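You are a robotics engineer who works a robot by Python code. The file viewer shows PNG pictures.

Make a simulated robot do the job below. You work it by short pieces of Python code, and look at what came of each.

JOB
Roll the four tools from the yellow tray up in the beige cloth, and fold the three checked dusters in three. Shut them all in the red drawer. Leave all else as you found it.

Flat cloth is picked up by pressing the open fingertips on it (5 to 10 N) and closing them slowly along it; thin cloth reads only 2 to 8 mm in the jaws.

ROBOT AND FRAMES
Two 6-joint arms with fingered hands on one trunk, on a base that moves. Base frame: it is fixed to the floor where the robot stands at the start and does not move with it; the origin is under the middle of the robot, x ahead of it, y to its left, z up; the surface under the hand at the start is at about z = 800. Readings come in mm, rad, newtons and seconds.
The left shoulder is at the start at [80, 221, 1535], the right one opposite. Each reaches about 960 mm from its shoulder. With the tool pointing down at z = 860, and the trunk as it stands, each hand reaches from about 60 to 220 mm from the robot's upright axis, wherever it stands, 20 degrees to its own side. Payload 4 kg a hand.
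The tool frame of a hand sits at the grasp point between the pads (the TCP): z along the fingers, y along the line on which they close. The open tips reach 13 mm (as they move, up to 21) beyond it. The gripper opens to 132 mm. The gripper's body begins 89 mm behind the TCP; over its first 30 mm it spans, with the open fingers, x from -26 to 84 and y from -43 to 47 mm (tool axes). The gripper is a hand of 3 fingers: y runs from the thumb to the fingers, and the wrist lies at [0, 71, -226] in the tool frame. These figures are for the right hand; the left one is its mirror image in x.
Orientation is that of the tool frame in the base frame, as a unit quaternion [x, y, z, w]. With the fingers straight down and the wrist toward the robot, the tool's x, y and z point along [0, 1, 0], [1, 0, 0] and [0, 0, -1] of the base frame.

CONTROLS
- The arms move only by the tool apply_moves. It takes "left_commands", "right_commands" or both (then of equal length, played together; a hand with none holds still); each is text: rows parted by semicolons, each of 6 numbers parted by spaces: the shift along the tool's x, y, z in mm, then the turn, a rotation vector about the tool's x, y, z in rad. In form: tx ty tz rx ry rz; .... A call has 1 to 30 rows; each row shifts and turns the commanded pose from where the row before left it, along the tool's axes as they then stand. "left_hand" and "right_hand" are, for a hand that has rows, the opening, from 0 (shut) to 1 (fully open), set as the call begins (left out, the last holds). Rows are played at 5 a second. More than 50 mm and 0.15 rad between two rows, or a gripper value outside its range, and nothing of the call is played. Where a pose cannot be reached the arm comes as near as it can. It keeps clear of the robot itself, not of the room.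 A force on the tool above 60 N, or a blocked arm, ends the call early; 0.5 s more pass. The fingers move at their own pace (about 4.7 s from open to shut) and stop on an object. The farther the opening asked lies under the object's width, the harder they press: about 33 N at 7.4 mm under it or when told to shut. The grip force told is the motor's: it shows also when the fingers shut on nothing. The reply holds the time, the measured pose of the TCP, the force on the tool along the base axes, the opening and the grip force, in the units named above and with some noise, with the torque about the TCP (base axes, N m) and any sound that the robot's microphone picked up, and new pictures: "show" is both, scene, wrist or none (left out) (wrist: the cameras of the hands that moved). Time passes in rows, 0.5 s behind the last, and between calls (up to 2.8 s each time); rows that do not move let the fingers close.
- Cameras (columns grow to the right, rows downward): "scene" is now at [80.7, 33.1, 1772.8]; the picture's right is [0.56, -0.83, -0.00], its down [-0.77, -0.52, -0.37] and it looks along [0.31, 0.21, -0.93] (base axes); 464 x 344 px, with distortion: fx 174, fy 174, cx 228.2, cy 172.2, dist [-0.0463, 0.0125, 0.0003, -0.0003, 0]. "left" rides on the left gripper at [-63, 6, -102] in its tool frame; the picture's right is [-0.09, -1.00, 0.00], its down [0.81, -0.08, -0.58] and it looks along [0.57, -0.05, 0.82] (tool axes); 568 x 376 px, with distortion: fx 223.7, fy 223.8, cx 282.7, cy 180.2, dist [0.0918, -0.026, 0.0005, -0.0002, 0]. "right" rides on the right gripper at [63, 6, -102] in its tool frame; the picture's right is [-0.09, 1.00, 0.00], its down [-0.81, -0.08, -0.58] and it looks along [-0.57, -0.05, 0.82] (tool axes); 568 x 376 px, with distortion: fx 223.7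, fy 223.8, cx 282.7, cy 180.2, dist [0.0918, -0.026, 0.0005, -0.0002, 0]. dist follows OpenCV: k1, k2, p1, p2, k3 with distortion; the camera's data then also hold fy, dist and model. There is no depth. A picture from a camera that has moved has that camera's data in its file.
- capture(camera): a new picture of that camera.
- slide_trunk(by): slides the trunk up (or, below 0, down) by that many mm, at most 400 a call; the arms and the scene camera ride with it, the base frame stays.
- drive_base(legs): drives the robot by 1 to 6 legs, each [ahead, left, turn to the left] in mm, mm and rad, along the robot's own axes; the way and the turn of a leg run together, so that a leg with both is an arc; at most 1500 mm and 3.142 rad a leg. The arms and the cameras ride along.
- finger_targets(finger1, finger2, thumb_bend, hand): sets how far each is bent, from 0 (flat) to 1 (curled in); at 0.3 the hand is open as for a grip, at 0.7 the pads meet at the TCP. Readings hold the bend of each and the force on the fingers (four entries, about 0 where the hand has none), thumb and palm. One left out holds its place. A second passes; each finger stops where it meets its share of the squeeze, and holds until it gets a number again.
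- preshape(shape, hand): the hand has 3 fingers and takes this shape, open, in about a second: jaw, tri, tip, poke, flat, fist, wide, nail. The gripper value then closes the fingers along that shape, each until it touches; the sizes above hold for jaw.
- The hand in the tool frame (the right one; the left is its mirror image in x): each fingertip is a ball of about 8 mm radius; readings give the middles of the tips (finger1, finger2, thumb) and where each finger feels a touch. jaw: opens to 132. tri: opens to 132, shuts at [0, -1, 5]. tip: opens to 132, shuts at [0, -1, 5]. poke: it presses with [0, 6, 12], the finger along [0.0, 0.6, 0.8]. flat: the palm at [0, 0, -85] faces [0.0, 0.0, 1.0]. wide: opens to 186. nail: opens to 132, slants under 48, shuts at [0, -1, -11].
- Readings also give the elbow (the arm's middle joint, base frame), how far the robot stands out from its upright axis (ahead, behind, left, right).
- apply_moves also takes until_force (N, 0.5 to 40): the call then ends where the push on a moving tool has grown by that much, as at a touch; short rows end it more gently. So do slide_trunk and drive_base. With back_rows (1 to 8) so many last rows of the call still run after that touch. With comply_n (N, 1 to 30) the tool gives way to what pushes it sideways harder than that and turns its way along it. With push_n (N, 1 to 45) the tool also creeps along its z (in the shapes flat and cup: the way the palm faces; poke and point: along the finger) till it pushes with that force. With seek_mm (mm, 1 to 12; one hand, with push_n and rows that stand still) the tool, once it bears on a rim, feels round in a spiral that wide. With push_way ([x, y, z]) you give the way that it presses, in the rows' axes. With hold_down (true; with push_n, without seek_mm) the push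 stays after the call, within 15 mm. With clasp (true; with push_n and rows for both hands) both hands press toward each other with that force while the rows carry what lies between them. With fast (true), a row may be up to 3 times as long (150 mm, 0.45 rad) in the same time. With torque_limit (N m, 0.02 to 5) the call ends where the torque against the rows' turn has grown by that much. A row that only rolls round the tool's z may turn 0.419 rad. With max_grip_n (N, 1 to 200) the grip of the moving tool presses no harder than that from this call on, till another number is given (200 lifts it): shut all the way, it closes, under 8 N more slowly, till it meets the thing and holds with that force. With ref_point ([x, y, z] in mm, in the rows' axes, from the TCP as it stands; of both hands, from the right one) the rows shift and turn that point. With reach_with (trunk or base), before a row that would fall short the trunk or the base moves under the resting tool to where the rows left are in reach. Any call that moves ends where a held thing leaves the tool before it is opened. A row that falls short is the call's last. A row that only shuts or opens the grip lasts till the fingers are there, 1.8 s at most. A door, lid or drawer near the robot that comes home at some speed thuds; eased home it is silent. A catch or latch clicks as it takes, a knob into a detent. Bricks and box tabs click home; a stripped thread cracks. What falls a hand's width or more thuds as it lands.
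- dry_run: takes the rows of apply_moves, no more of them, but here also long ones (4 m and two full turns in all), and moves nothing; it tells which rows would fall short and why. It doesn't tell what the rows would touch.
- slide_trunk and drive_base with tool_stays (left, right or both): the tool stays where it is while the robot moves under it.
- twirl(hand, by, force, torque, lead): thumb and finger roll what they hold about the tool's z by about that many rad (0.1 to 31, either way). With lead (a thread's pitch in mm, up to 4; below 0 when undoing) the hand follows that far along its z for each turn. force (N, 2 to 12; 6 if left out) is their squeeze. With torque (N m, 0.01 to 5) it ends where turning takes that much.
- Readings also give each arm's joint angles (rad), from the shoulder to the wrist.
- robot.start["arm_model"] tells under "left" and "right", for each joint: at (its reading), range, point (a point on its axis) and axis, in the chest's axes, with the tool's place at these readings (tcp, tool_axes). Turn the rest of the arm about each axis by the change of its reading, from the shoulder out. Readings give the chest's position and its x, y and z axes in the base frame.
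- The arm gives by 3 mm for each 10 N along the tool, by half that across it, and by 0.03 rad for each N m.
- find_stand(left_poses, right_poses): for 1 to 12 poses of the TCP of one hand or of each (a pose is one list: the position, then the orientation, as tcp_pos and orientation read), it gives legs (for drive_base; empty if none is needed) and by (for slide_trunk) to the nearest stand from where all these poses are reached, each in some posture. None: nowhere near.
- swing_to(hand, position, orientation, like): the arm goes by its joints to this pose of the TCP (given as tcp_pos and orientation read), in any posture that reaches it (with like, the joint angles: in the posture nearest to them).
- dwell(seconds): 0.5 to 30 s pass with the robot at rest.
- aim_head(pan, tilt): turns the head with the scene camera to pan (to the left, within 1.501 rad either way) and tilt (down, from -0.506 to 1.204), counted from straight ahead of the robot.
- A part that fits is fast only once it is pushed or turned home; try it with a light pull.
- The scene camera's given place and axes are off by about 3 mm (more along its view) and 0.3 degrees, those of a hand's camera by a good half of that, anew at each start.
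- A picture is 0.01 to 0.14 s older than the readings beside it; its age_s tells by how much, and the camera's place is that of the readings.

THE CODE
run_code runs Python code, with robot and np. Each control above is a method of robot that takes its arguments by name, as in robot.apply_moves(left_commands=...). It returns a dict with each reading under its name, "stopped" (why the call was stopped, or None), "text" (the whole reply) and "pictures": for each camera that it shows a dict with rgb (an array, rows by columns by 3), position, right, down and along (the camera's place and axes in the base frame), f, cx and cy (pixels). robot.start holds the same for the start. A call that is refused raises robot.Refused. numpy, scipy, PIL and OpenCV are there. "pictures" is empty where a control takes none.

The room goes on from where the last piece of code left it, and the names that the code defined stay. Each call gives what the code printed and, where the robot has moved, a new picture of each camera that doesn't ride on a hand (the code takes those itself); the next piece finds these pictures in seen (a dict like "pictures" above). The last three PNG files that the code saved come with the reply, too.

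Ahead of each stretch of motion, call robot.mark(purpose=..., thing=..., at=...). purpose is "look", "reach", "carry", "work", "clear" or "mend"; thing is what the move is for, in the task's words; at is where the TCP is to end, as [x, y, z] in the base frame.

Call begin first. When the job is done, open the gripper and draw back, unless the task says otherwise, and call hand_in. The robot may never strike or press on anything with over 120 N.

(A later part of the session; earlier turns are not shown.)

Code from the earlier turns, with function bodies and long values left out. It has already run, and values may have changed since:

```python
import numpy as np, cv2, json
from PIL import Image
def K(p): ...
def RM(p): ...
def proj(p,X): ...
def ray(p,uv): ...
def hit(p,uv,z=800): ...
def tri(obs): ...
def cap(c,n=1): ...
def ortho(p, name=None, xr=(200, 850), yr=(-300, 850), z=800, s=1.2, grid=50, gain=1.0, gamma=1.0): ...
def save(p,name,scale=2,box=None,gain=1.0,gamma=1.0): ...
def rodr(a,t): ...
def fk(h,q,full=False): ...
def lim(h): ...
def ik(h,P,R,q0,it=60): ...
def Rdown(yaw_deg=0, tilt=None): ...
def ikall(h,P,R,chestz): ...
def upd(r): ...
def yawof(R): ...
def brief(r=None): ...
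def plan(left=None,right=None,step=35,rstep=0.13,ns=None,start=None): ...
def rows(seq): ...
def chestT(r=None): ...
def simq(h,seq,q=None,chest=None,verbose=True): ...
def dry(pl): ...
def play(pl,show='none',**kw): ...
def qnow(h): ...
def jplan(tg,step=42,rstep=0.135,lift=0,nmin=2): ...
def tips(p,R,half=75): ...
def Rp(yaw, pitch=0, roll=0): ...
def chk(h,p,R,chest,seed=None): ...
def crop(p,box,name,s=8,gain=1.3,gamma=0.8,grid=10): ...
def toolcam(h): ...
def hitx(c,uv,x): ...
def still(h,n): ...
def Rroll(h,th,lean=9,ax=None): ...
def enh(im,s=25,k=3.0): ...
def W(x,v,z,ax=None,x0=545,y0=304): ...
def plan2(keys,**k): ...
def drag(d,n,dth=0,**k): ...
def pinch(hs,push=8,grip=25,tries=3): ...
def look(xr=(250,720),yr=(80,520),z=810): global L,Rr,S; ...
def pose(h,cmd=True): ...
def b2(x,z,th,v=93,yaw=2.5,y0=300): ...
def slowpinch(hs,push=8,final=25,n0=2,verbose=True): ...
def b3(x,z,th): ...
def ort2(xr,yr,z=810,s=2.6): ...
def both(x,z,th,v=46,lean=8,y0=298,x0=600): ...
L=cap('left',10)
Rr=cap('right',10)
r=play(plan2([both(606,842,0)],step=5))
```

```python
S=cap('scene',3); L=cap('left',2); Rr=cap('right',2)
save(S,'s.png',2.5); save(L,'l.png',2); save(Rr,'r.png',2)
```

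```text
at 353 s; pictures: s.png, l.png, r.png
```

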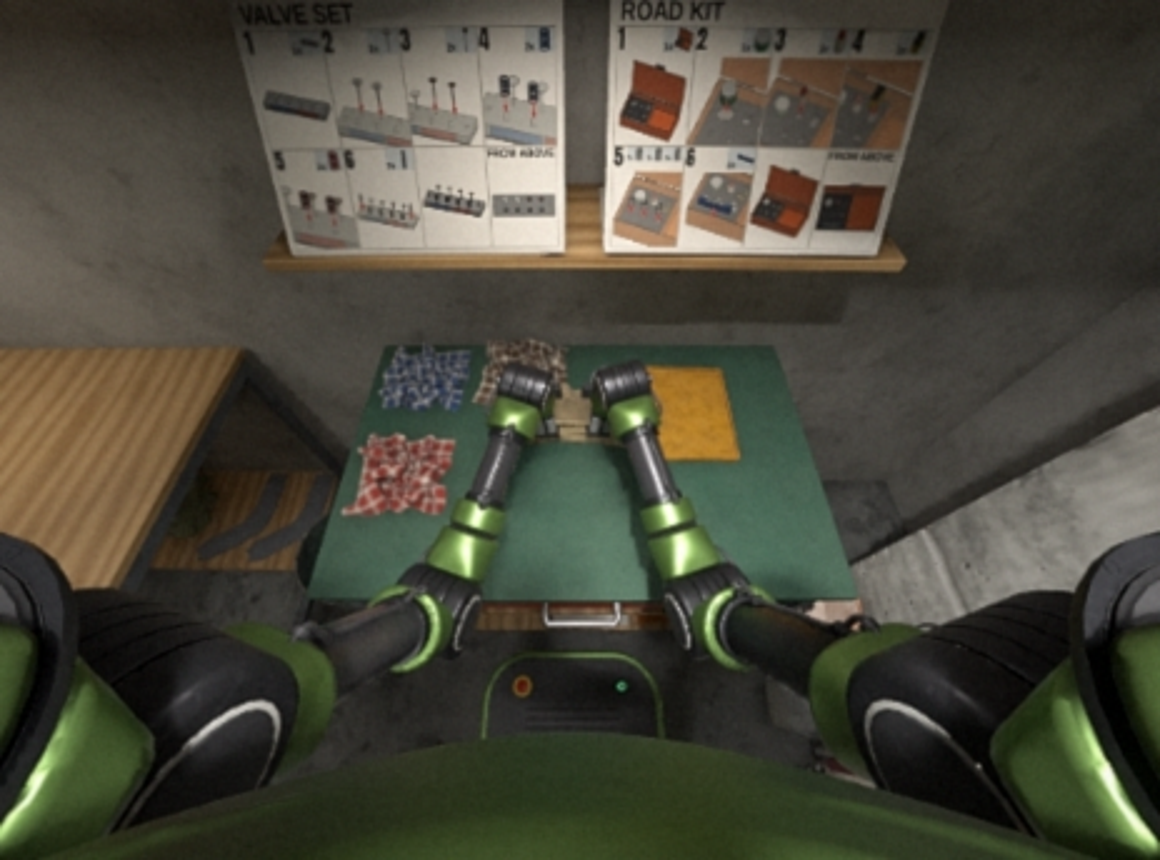

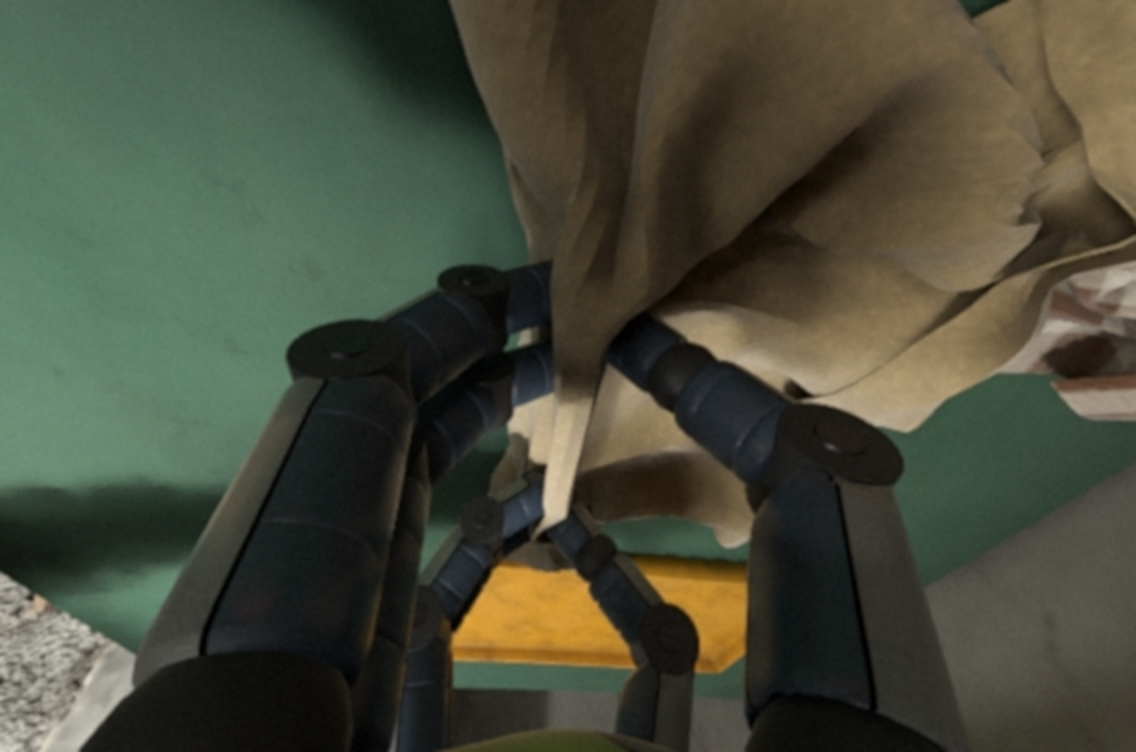

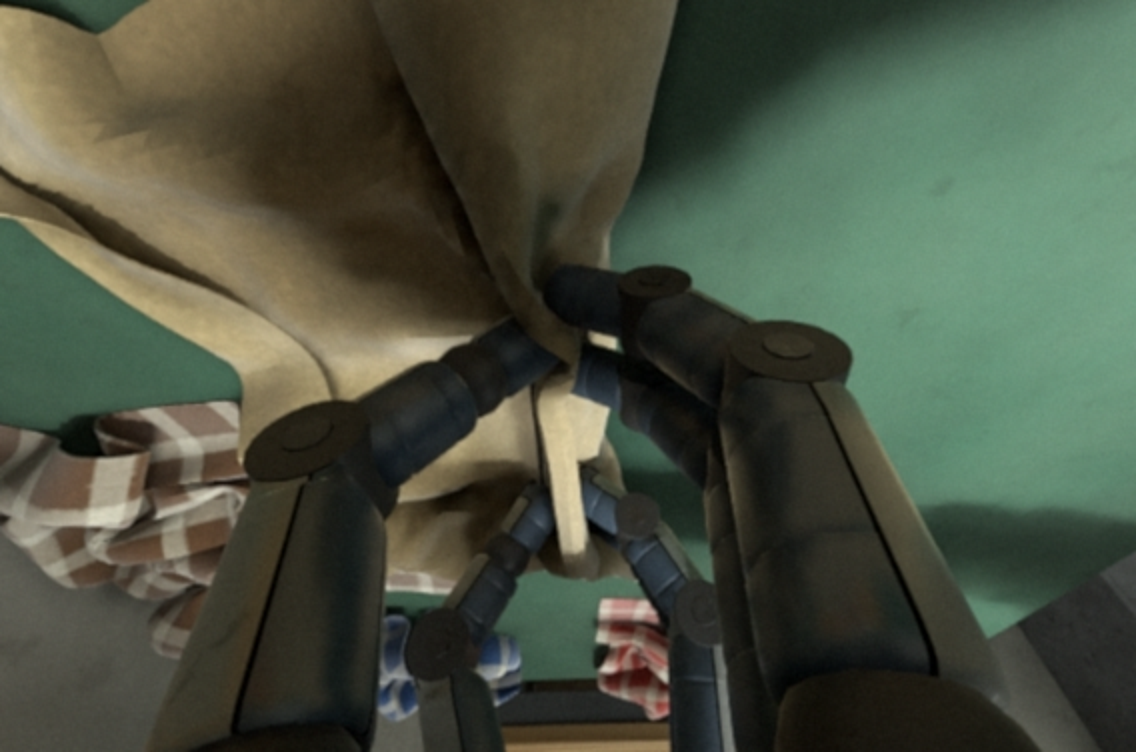

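```python
robot.mark(purpose='mend',thing='beige cloth: let go of the outer layer',at=[606,344,842])
r=play(still(['left','right'],7),left_hand=0.62,right_hand=0.62)
brief()
if not r['stopped'] or min(r['left_opening'],r['right_opening'])>50:
    robot.mark(purpose='reach',thing='ends of the beige roll',at=[612,448,905])
    pl=plan2([both(608,872,0,v=55,lean=7),both(612,905,0,v=150,lean=0)],step=30)
    for h in pl: simq(h,pl[h])
    r=play(pl,left_hand=0.66,right_hand=0.66); brief()
look(xr=(500,820),yr=(100,500),z=815)
ort2((540,780),(110,490),z=815,s=2.4)
```

```text
t 356.6 stopped None base [2.3, 298.4, 0.003] chest z 1359.8
  left [605.0, 343.5, 843.6] yaw -178.6 z [ 0.01 -0.13 -0.99] F [-0.2, 0.1, -0.1] open 81.8 grip 0.0 ff [0.0, 0.0, 0.0, 0.1, 0.0, 0.0] q [-0.31  0.26  1.6  -0.13 -1.16 -2.74]
  right [605.9, 251.5, 841.6] yaw -178.6 z [-0.    0.14 -0.99] F [-0.2, -0.3, -0.1] open 80.3 grip 0.1 ff [0.0, 0.2, 0.1, 0.1, 0.0, 0.1] q [-0.3   0.26  1.58 -0.08 -1.14 -2.8 ]
  >> left joints allow a turn about the tool's z of: [0.175, -1.745]
  >> right joints allow a turn about the tool's z of: [1.745, -0.175]
left rows 6 worst err 0.3 min margin 0.03 end q [-0.15  0.28  1.76 -0.12 -1.35 -2.98]
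right rows 6 worst err 7.9 min margin 0.00 end q [-0.15  0.3   1.73 -0.08 -1.34 -3.  ]
t 358.5 stopped None base [2.3, 298.4, 0.003] chest z 1359.8
  left [607.7, 449.7, 901.7] yaw -178.4 z [ 0. -0. -1.] F [0.0, -0.2, 0.0] open 87.0 grip 0.0 ff [0.0, 0.0, 0.0, 0.0, 0.0, 0.0] q [-0.15  0.27  1.77 -0.12 -1.35 -2.97]
  right [616.4, 150.0, 904.7] yaw -179.2 z [-0.01  0.   -1.  ] F [-0.2, 0.2, 0.0] open 85.3 grip 0.1 ff [0.0, 0.0, 0.0, 0.0, 0.0, 0.1] q [-0.15  0.3   1.74 -0.09 -1.35 -3.01]
  >> left joints allow a turn about the tool's z of: [0.0, -1.571]
  >> right joints allow a turn about the tool's z of: [1.571, 0.0]
at 359 s; pictures: scene, lr.png, o2.png, o.png
```

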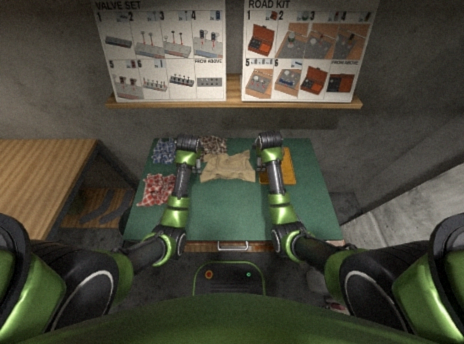

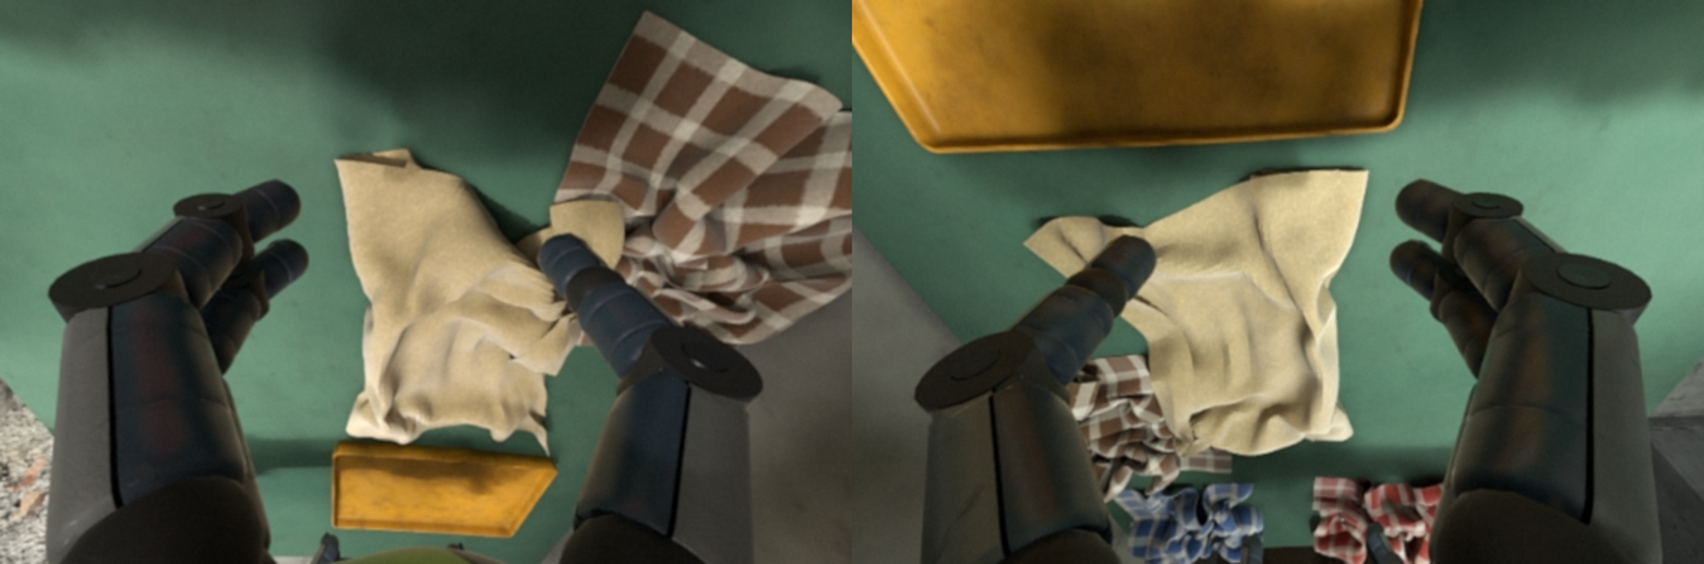

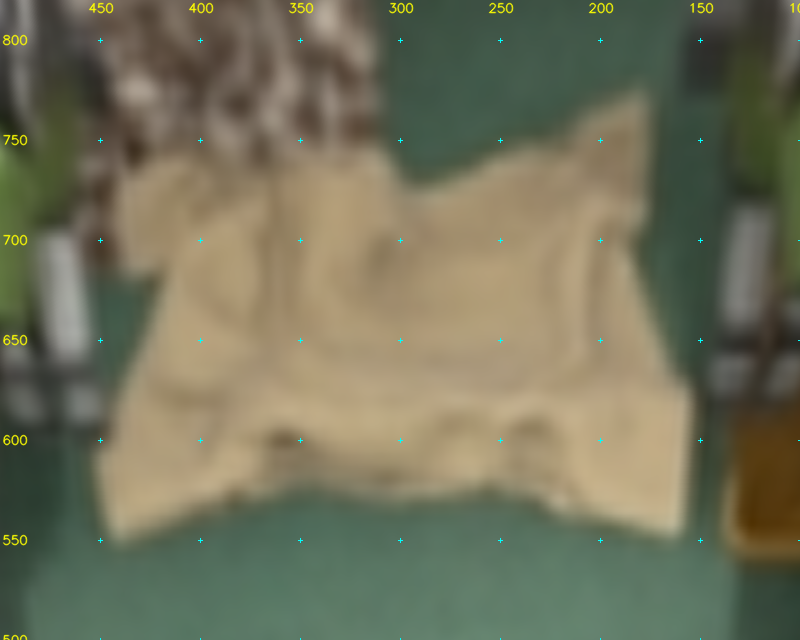

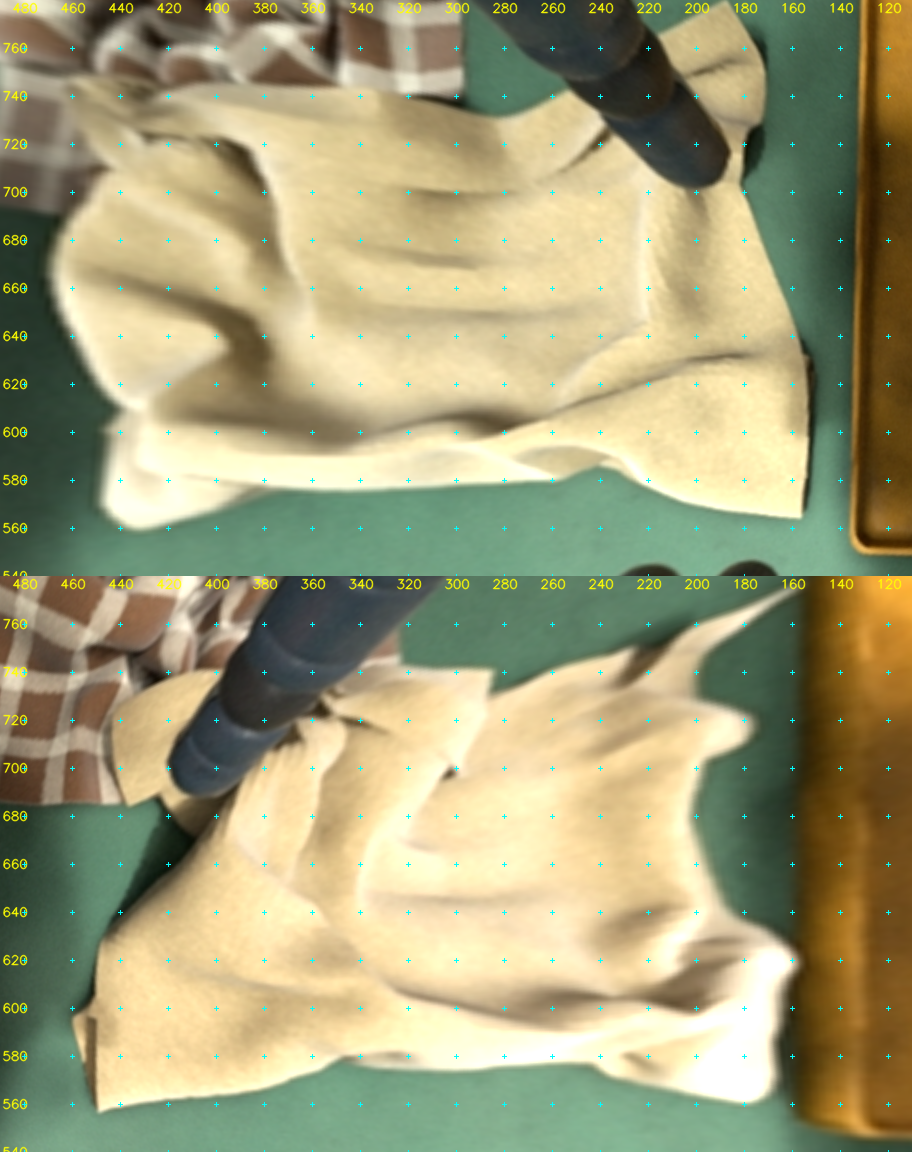

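```python
L=cap('left',10); Rr=cap('right',10)
crop(L,(205,80,425,310),'a.png',s=5,gain=1.15,gamma=1.0,grid=20)
crop(Rr,(105,95,365,315),'b.png',s=4.6,gain=1.1,gamma=1.0,grid=20)
print(L['position'],Rr['position'])
```

```text
[ 599.1  512.8 1004.4] [ 612.8   86.2 1006.1]
at 359 s; pictures: a.png, b.png
```

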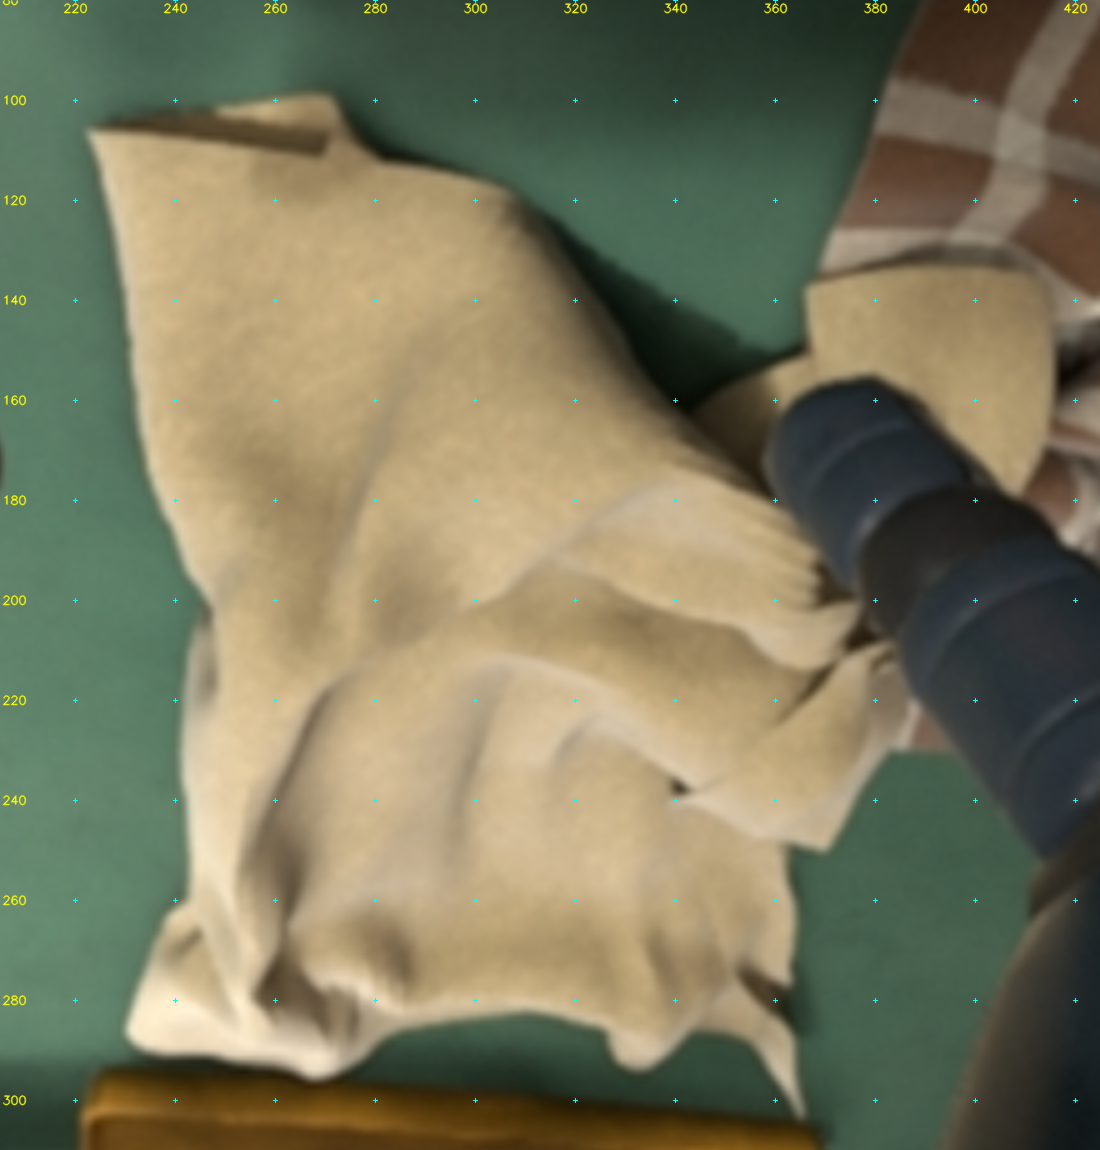

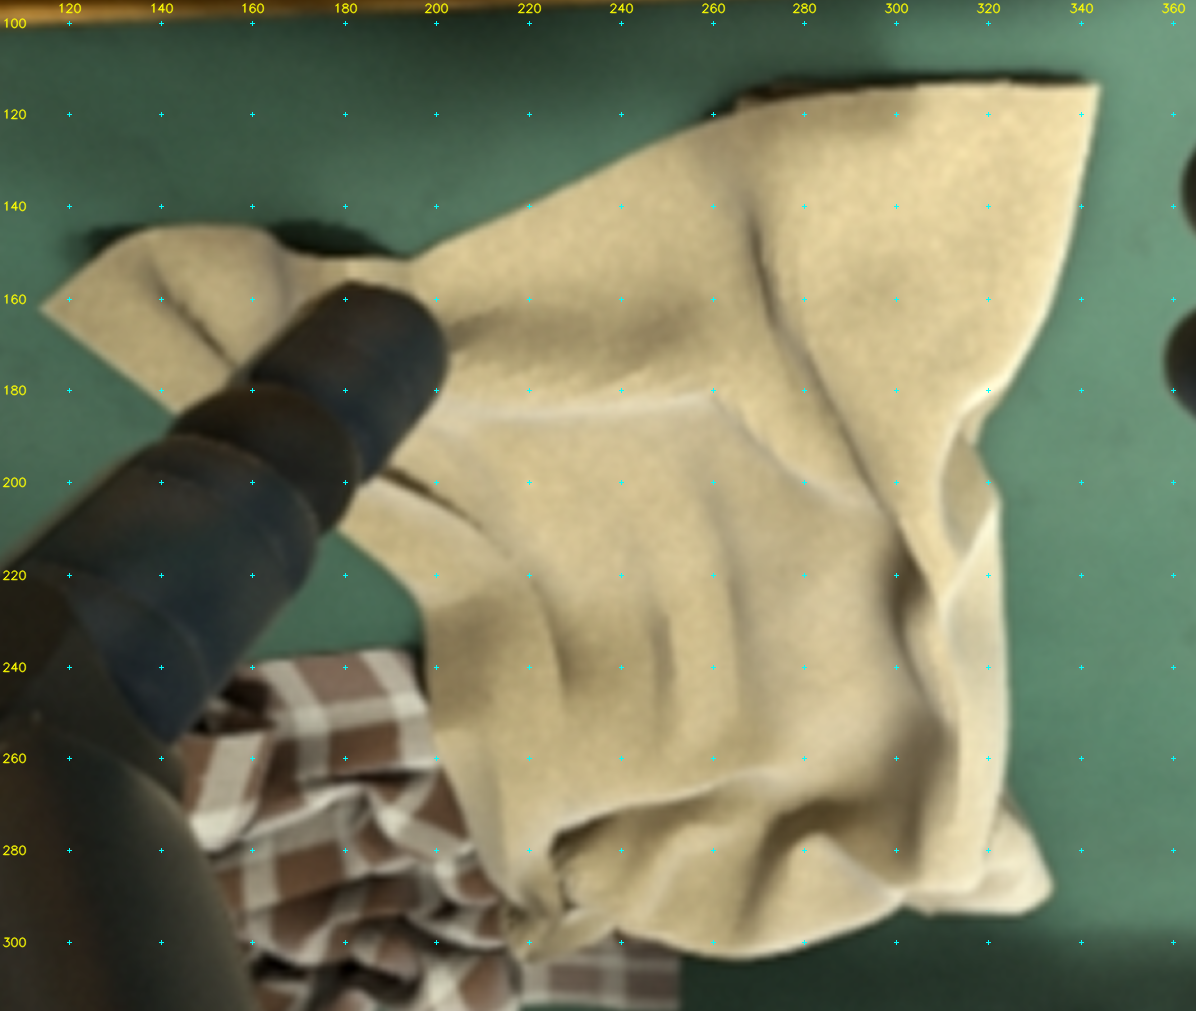

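```python
robot.mark(purpose='reach',thing='both ends of the beige roll',at=[593,425,815])
RL=Rp(184.5,0); RR=Rp(179,0)
pl=plan(left=[([593,425,850],RL),([593,425,820],RL)],right=[([601,175,850],RR),([601,175,820],RR)],step=[30,12])
for h in pl: simq(h,pl[h])
r=play(pl,left_hand=0.54,right_hand=0.55); brief()
L=cap('left',3); Rr=cap('right',3)
Image.fromarray(np.hstack([np.clip(L['rgb']*1.15,0,255),np.clip(Rr['rgb']*1.1,0,255)]).astype(np.uint8)).resize((1704,564),Image.BICUBIC).save('lr.png')
```

```text
left rows 6 worst err 0.1 min margin 0.03 end q [-0.22  0.2   1.61 -0.21 -1.15 -2.82]
right rows 6 worst err 3.1 min margin 0.00 end q [-0.22  0.22  1.59 -0.17 -1.13 -2.89]
t 360.3 stopped None base [2.3, 298.4, 0.003] chest z 1359.8
  left [592.8, 424.6, 820.4] yaw -175.4 z [-0. -0. -1.] F [-0.5, -0.1, 0.2] open 71.0 grip 0.0 ff [0.1, 0.0, 0.0, 0.0, 0.0, 0.0] q [-0.22  0.2   1.62 -0.21 -1.15 -2.82]
  right [600.5, 172.6, 820.1] yaw 179.7 z [ 0.   -0.01 -1.  ] F [0.1, -0.7, 0.5] open 71.9 grip 0.0 ff [0.1, 0.1, 0.1, 0.1, 0.0, 0.0] q [-0.22  0.21  1.6  -0.16 -1.13 -2.91]
  >> left joints allow a turn about the tool's z of: [0.0, -1.745]
  >> right joints allow a turn about the tool's z of: [1.745, 0.0]
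at 360 s; pictures: scene, lr.png
```

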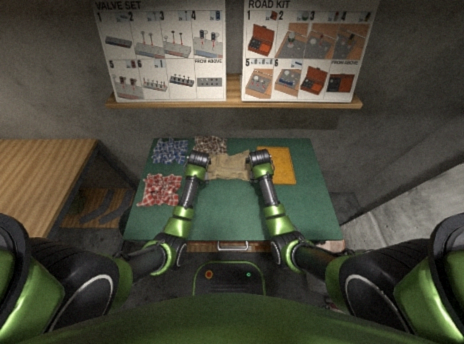

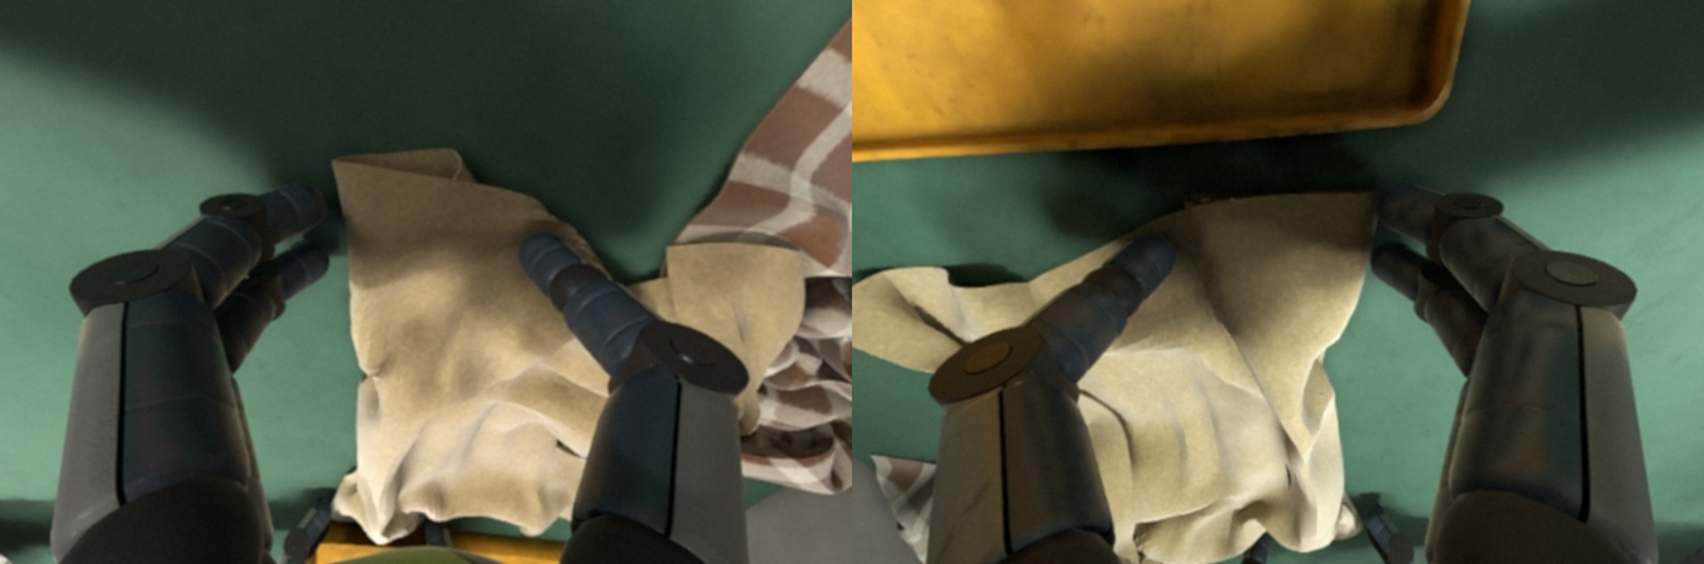

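```python
robot.mark(purpose='reach',thing='both ends of the beige roll',at=[594,419,815])
pl=plan(left=[([594,419,817.5],RL)],right=[([602,181,817.5],RR)],ns=[2])
r=play(pl)
r=slowpinch(['left','right'],push=7,final=28)
r=play(still(['left','right'],4),max_grip_n=28,left_hand=0,right_hand=0)
brief()
print(r['left_fingertips'],r['right_fingertips'])
L=cap('left',3); Rr=cap('right',3)
Image.fromarray(np.hstack([np.clip(L['rgb']*1.15,0,255),np.clip(Rr['rgb']*1.1,0,255)]).astype(np.uint8)).resize((1704,564),Image.BICUBIC).save('lr.png')
```

```text
slow 0  [(13.0, 7.1, 7.2), (9.9, 6.7, 6.3)]
  firm  [(10.1, 28.7, 3.4), (8.4, 27.8, 4.0)]
t 373.1 stopped None base [2.3, 298.4, 0.003] chest z 1359.8
  left [594.2, 418.6, 813.0] yaw -175.5 z [ 0. -0. -1.] F [-0.3, -0.1, 3.7] open 10.1 grip 28.1 ff [0.1, 0.1, 0.0, 0.0, 0.0, 0.0] q [-0.23  0.2   1.6  -0.22 -1.13 -2.8 ]
  right [601.9, 181.2, 813.3] yaw 179.1 z [ 0.  0. -1.] F [-1.1, 0.4, 4.1] open 8.1 grip 27.4 ff [0.0, 0.0, 0.0, 0.1, 0.1, 0.0] q [-0.23  0.22  1.57 -0.17 -1.11 -2.88]
  >> left joints allow a turn about the tool's z of: [0.175, -1.745]
  >> right joints allow a turn about the tool's z of: [1.92, 0.0]
[[-11.9, -7.1, 1.0], [12.4, -6.4, 2.2], [0.2, -21.1, 1.0]] [[12.0, 16.6, 4.7], [-11.7, 13.7, 3.2], [0.1, 4.2, -0.8]]
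at 374 s; pictures: scene, lr.png
```

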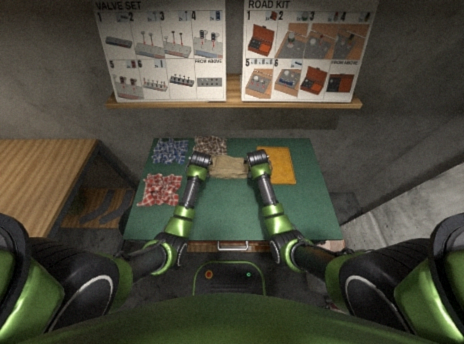

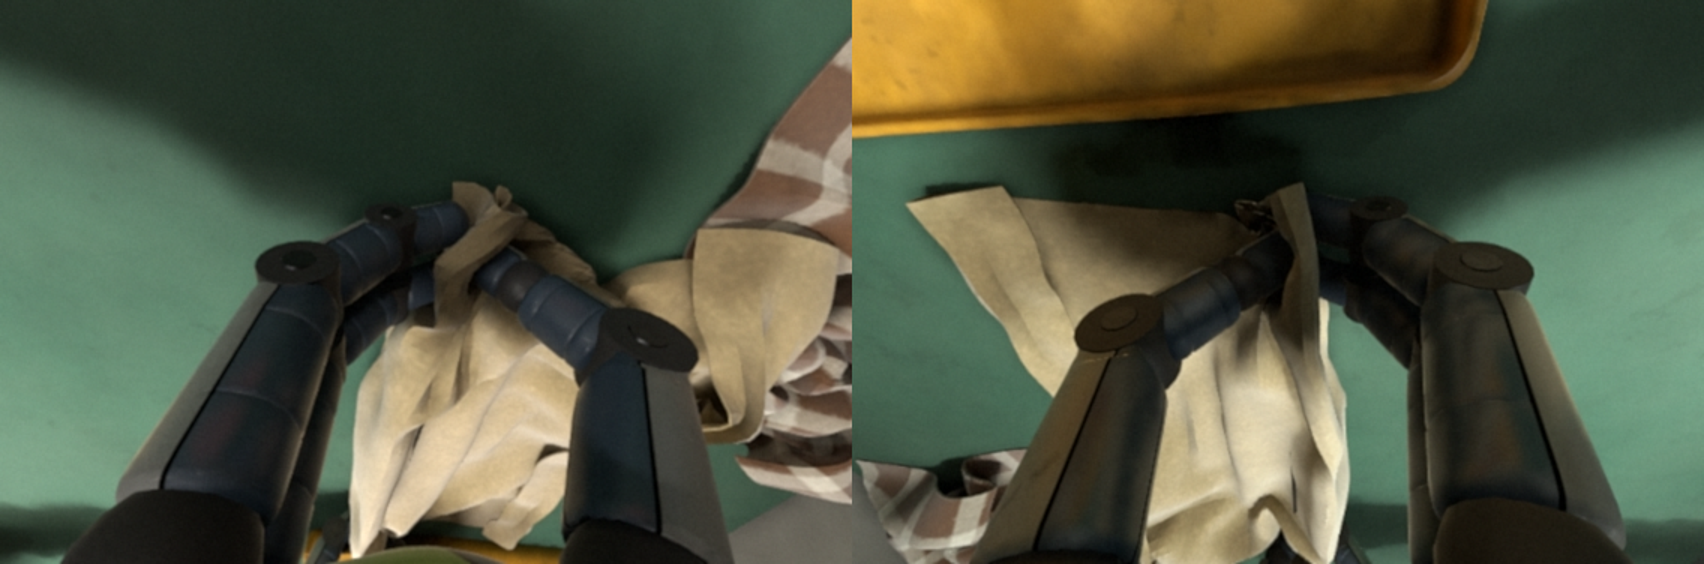

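```python
L=cap('left',10); Rr=cap('right',10)
crop(L,(255,100,415,240),'a.png',s=7,gain=2.0,gamma=0.9,grid=0)
crop(Rr,(200,100,360,240),'b.png',s=7,gain=2.0,gamma=0.9,grid=0)
```

```text
at 374 s; pictures: a.png, b.png
```

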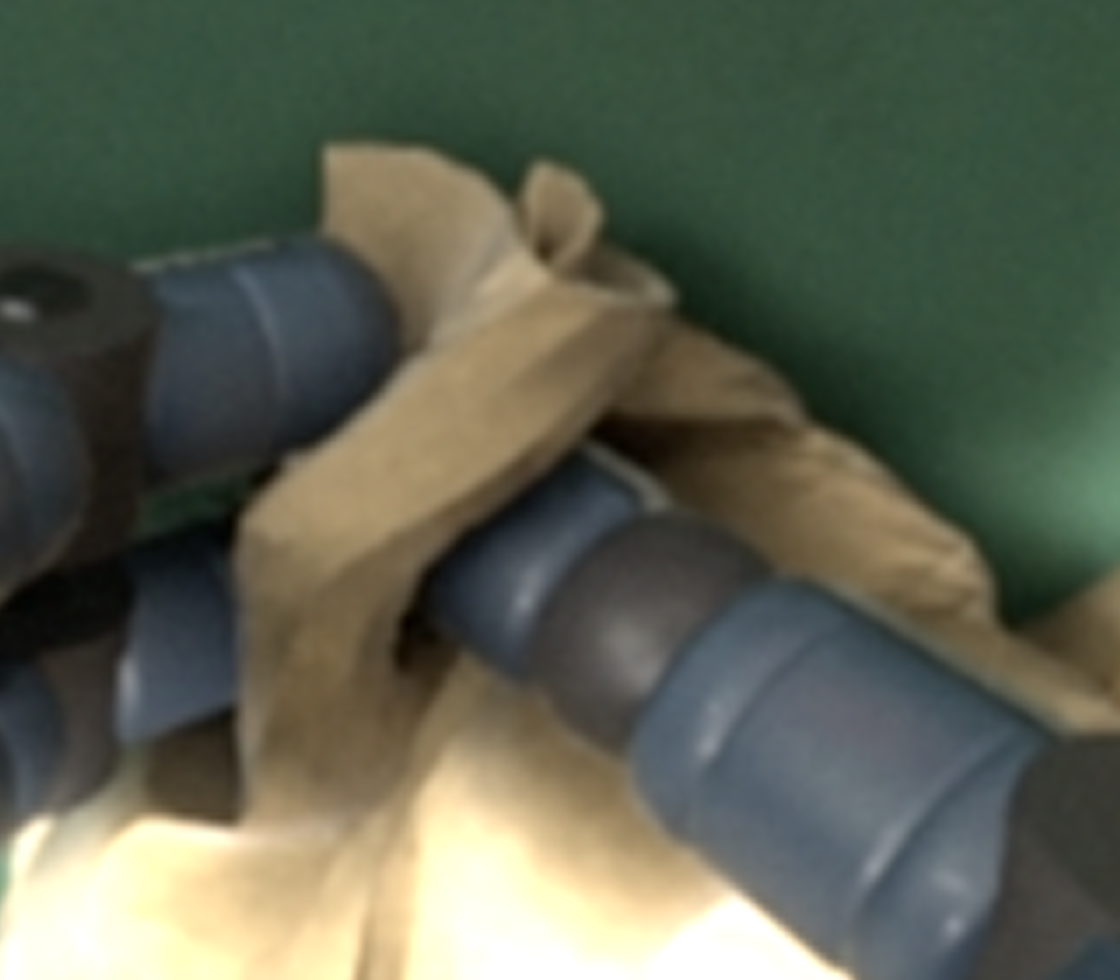

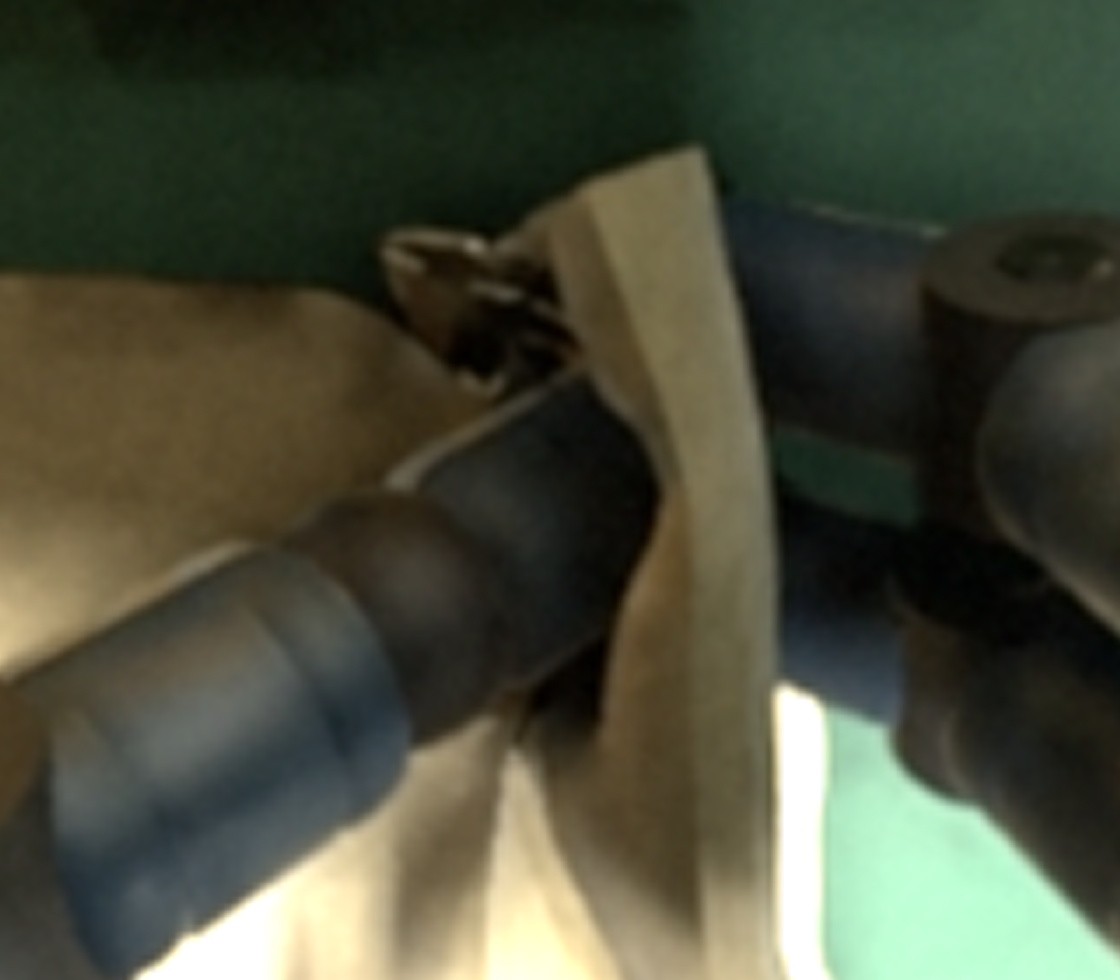

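```python
robot.mark(purpose='carry',thing='beige roll by its ends',at=[594,419,840])
pl=plan(left=[([594,419,840],RL)],right=[([604,181,840],RR)],ns=[5])
r=play(pl); r=upd(robot.dwell(seconds=0.5)); brief()
print(r['left_fingertips'],r['right_fingertips'])
L=cap('left',8); Rr=cap('right',8); S=cap('scene',8)
crop(L,(205,90,445,310),'a.png',s=4.6,gain=1.6,gamma=0.9,grid=0)
crop(Rr,(140,90,380,310),'b.png',s=4.6,gain=1.6,gamma=0.9,grid=0)
ortho(S,'o2.png',xr=(500,820),yr=(100,500),s=2,z=815,gain=1.1,gamma=0.9);
```

```text
t 375.7 stopped None base [2.2, 298.4, 0.003] chest z 1359.8
  left [593.5, 418.9, 839.2] yaw -175.4 z [-0. -0. -1.] F [0.0, -0.8, -1.8] open 9.9 grip 27.5 ff [0.0, 0.0, 0.1, 0.0, 0.0, 0.0] q [-0.23  0.21  1.66 -0.21 -1.21 -2.82]
  right [604.7, 181.4, 839.9] yaw 179.1 z [ 0.  0. -1.] F [0.1, -0.2, -0.4] open 7.5 grip 28.1 ff [0.0, 0.1, 0.0, 0.0, 0.0, 0.0] q [-0.23  0.24  1.63 -0.17 -1.18 -2.89]
[[-11.9, -7.1, 1.0], [11.4, -7.6, 1.9], [-0.2, -20.2, 0.3]] [[12.3, 15.4, 3.6], [-13.1, 12.5, 2.7], [0.1, 4.2, -0.8]]
at 376 s; pictures: scene, a.png, b.png, o2.png
```

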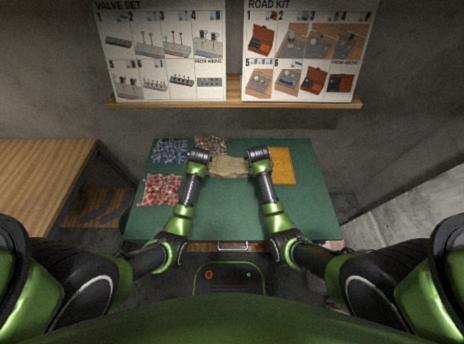

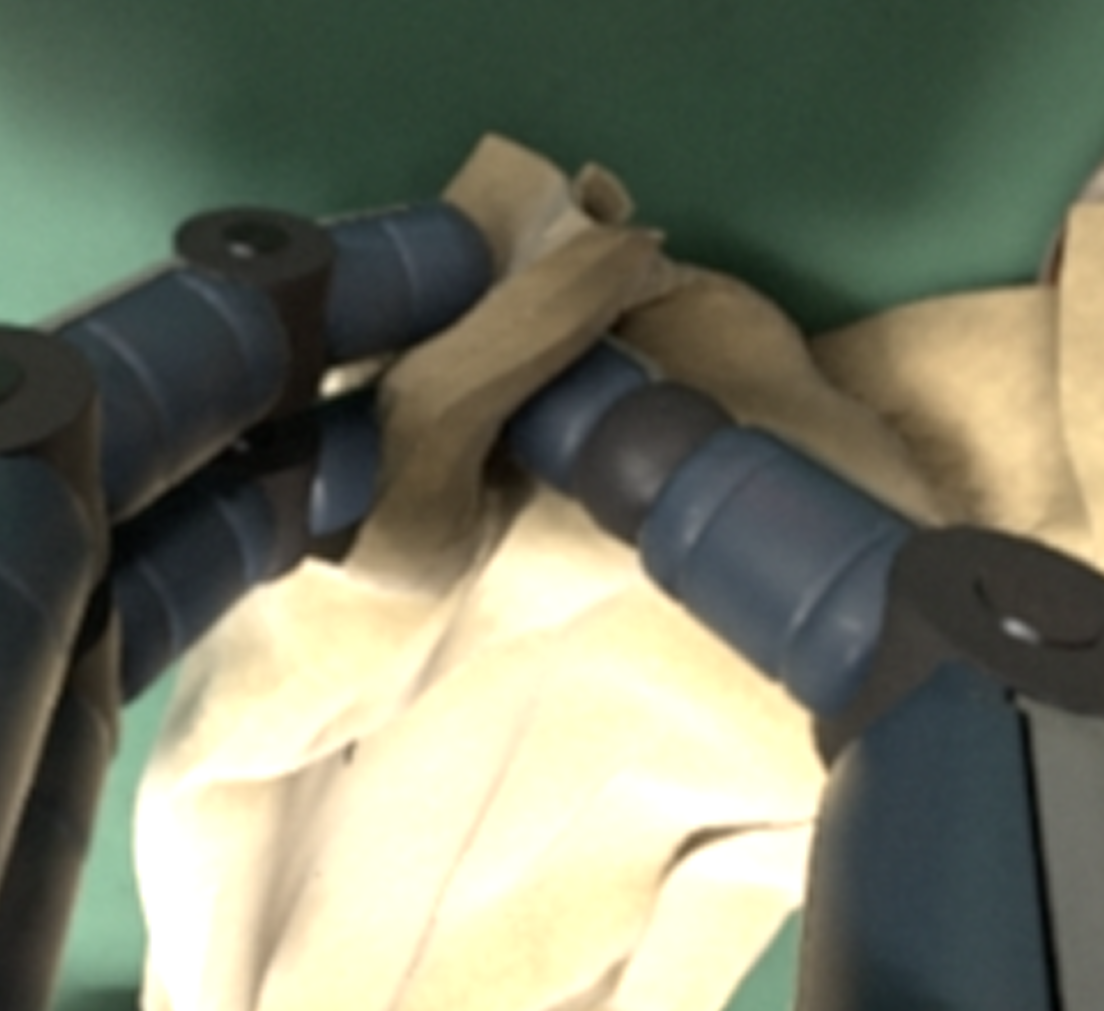

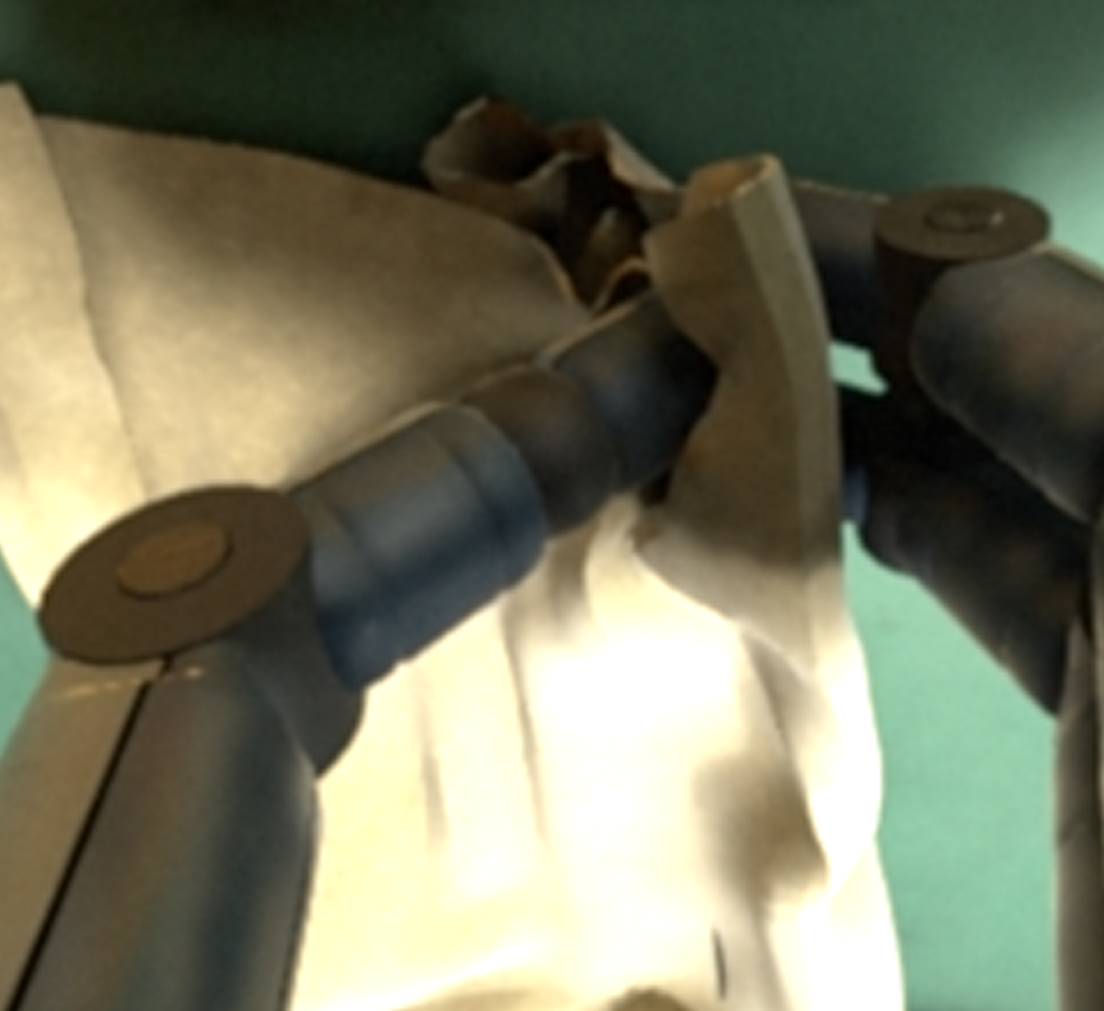

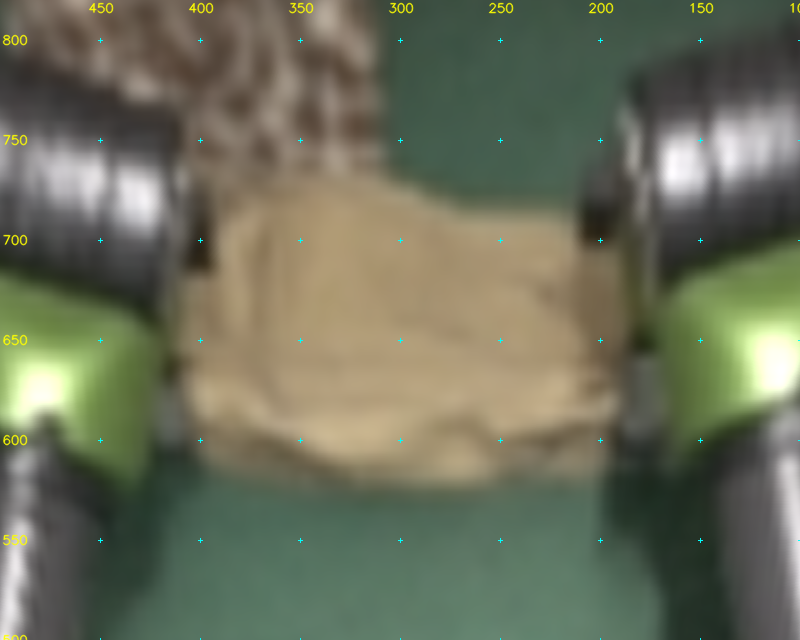

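```python
for uv in [(232,125),(245,111),(272,117),(286,130),(262,137),(268,157)]:
    print(uv,[np.round(hit(Rr,uv,z)[:2]) for z in (802,812,822)])
print(Rr['position'])
ortho(Rr,'o.png',xr=(560,760),yr=(120,320),s=5,z=806,grid=20,gain=1.8);
```

```text
(232, 125) [array([[637., 170., 802.]]), array([[634., 166., 812.]]), array([[631., 162., 822.]])]
(245, 111) [array([[627., 162., 802.]]), array([[625., 158., 812.]]), array([[623., 155., 822.]])]
(272, 117) [array([[611., 167., 802.]]), array([[610., 163., 812.]]), array([[609., 160., 822.]])]
(286, 130) [array([[603., 176., 802.]]), array([[602., 172., 812.]]), array([[602., 168., 822.]])]
(262, 137) [array([[619., 180., 802.]]), array([[618., 175., 812.]]), array([[616., 171., 822.]])]
(268, 157) [array([[617., 195., 802.]]), array([[616., 190., 812.]]), array([[615., 184., 822.]])]
[598.5 118.2 941.4]
at 376 s; pictures: o.png
```

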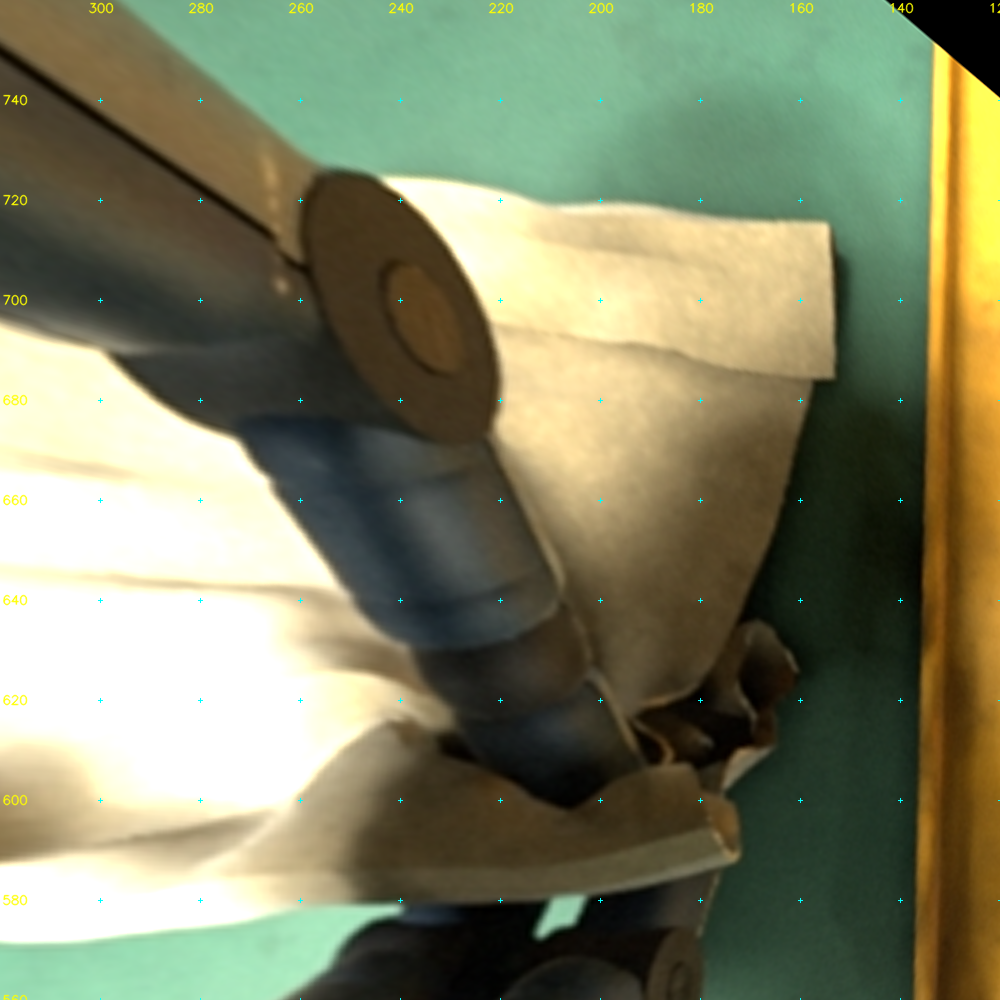

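```python
robot.mark(purpose='mend',thing='right end of the beige roll: grip anew on all layers',at=[622,184,814])
pl=plan(left=[([596,419,826],RL)],right=[([620,183,828],RR)],ns=[3])
r=play(pl)
r=play(plan(right=[([621,184,827],RR),([623,184,822],RR)],ns=[7,2]),right_hand=0.43); brief()
Rr=cap('right',8)
crop(Rr,(140,90,380,310),'b.png',s=4.6,gain=1.8,gamma=0.9,grid=0)
```

```text
t 380.1 stopped None base [2.3, 298.4, 0.003] chest z 1359.8
  left [595.9, 419.9, 826.3] yaw -175.8 z [ 0.  0. -1.] F [-0.2, 0.1, 0.1] open 9.9 grip 28.1 ff [0.1, 0.1, 0.1, 0.1, 0.1, 0.0] q [-0.23  0.21  1.63 -0.22 -1.17 -2.82]
  right [623.0, 183.4, 822.2] yaw 178.5 z [-0.   -0.01 -1.  ] F [-0.2, -0.4, 0.3] open 56.3 grip 0.2 ff [0.0, 0.0, 0.0, 0.1, 0.0, 0.1] q [-0.23  0.28  1.51 -0.19 -1.12 -2.87]
  >> right joints allow a turn about the tool's z of: [1.92, 0.0]
at 380 s; pictures: scene, b.png
```

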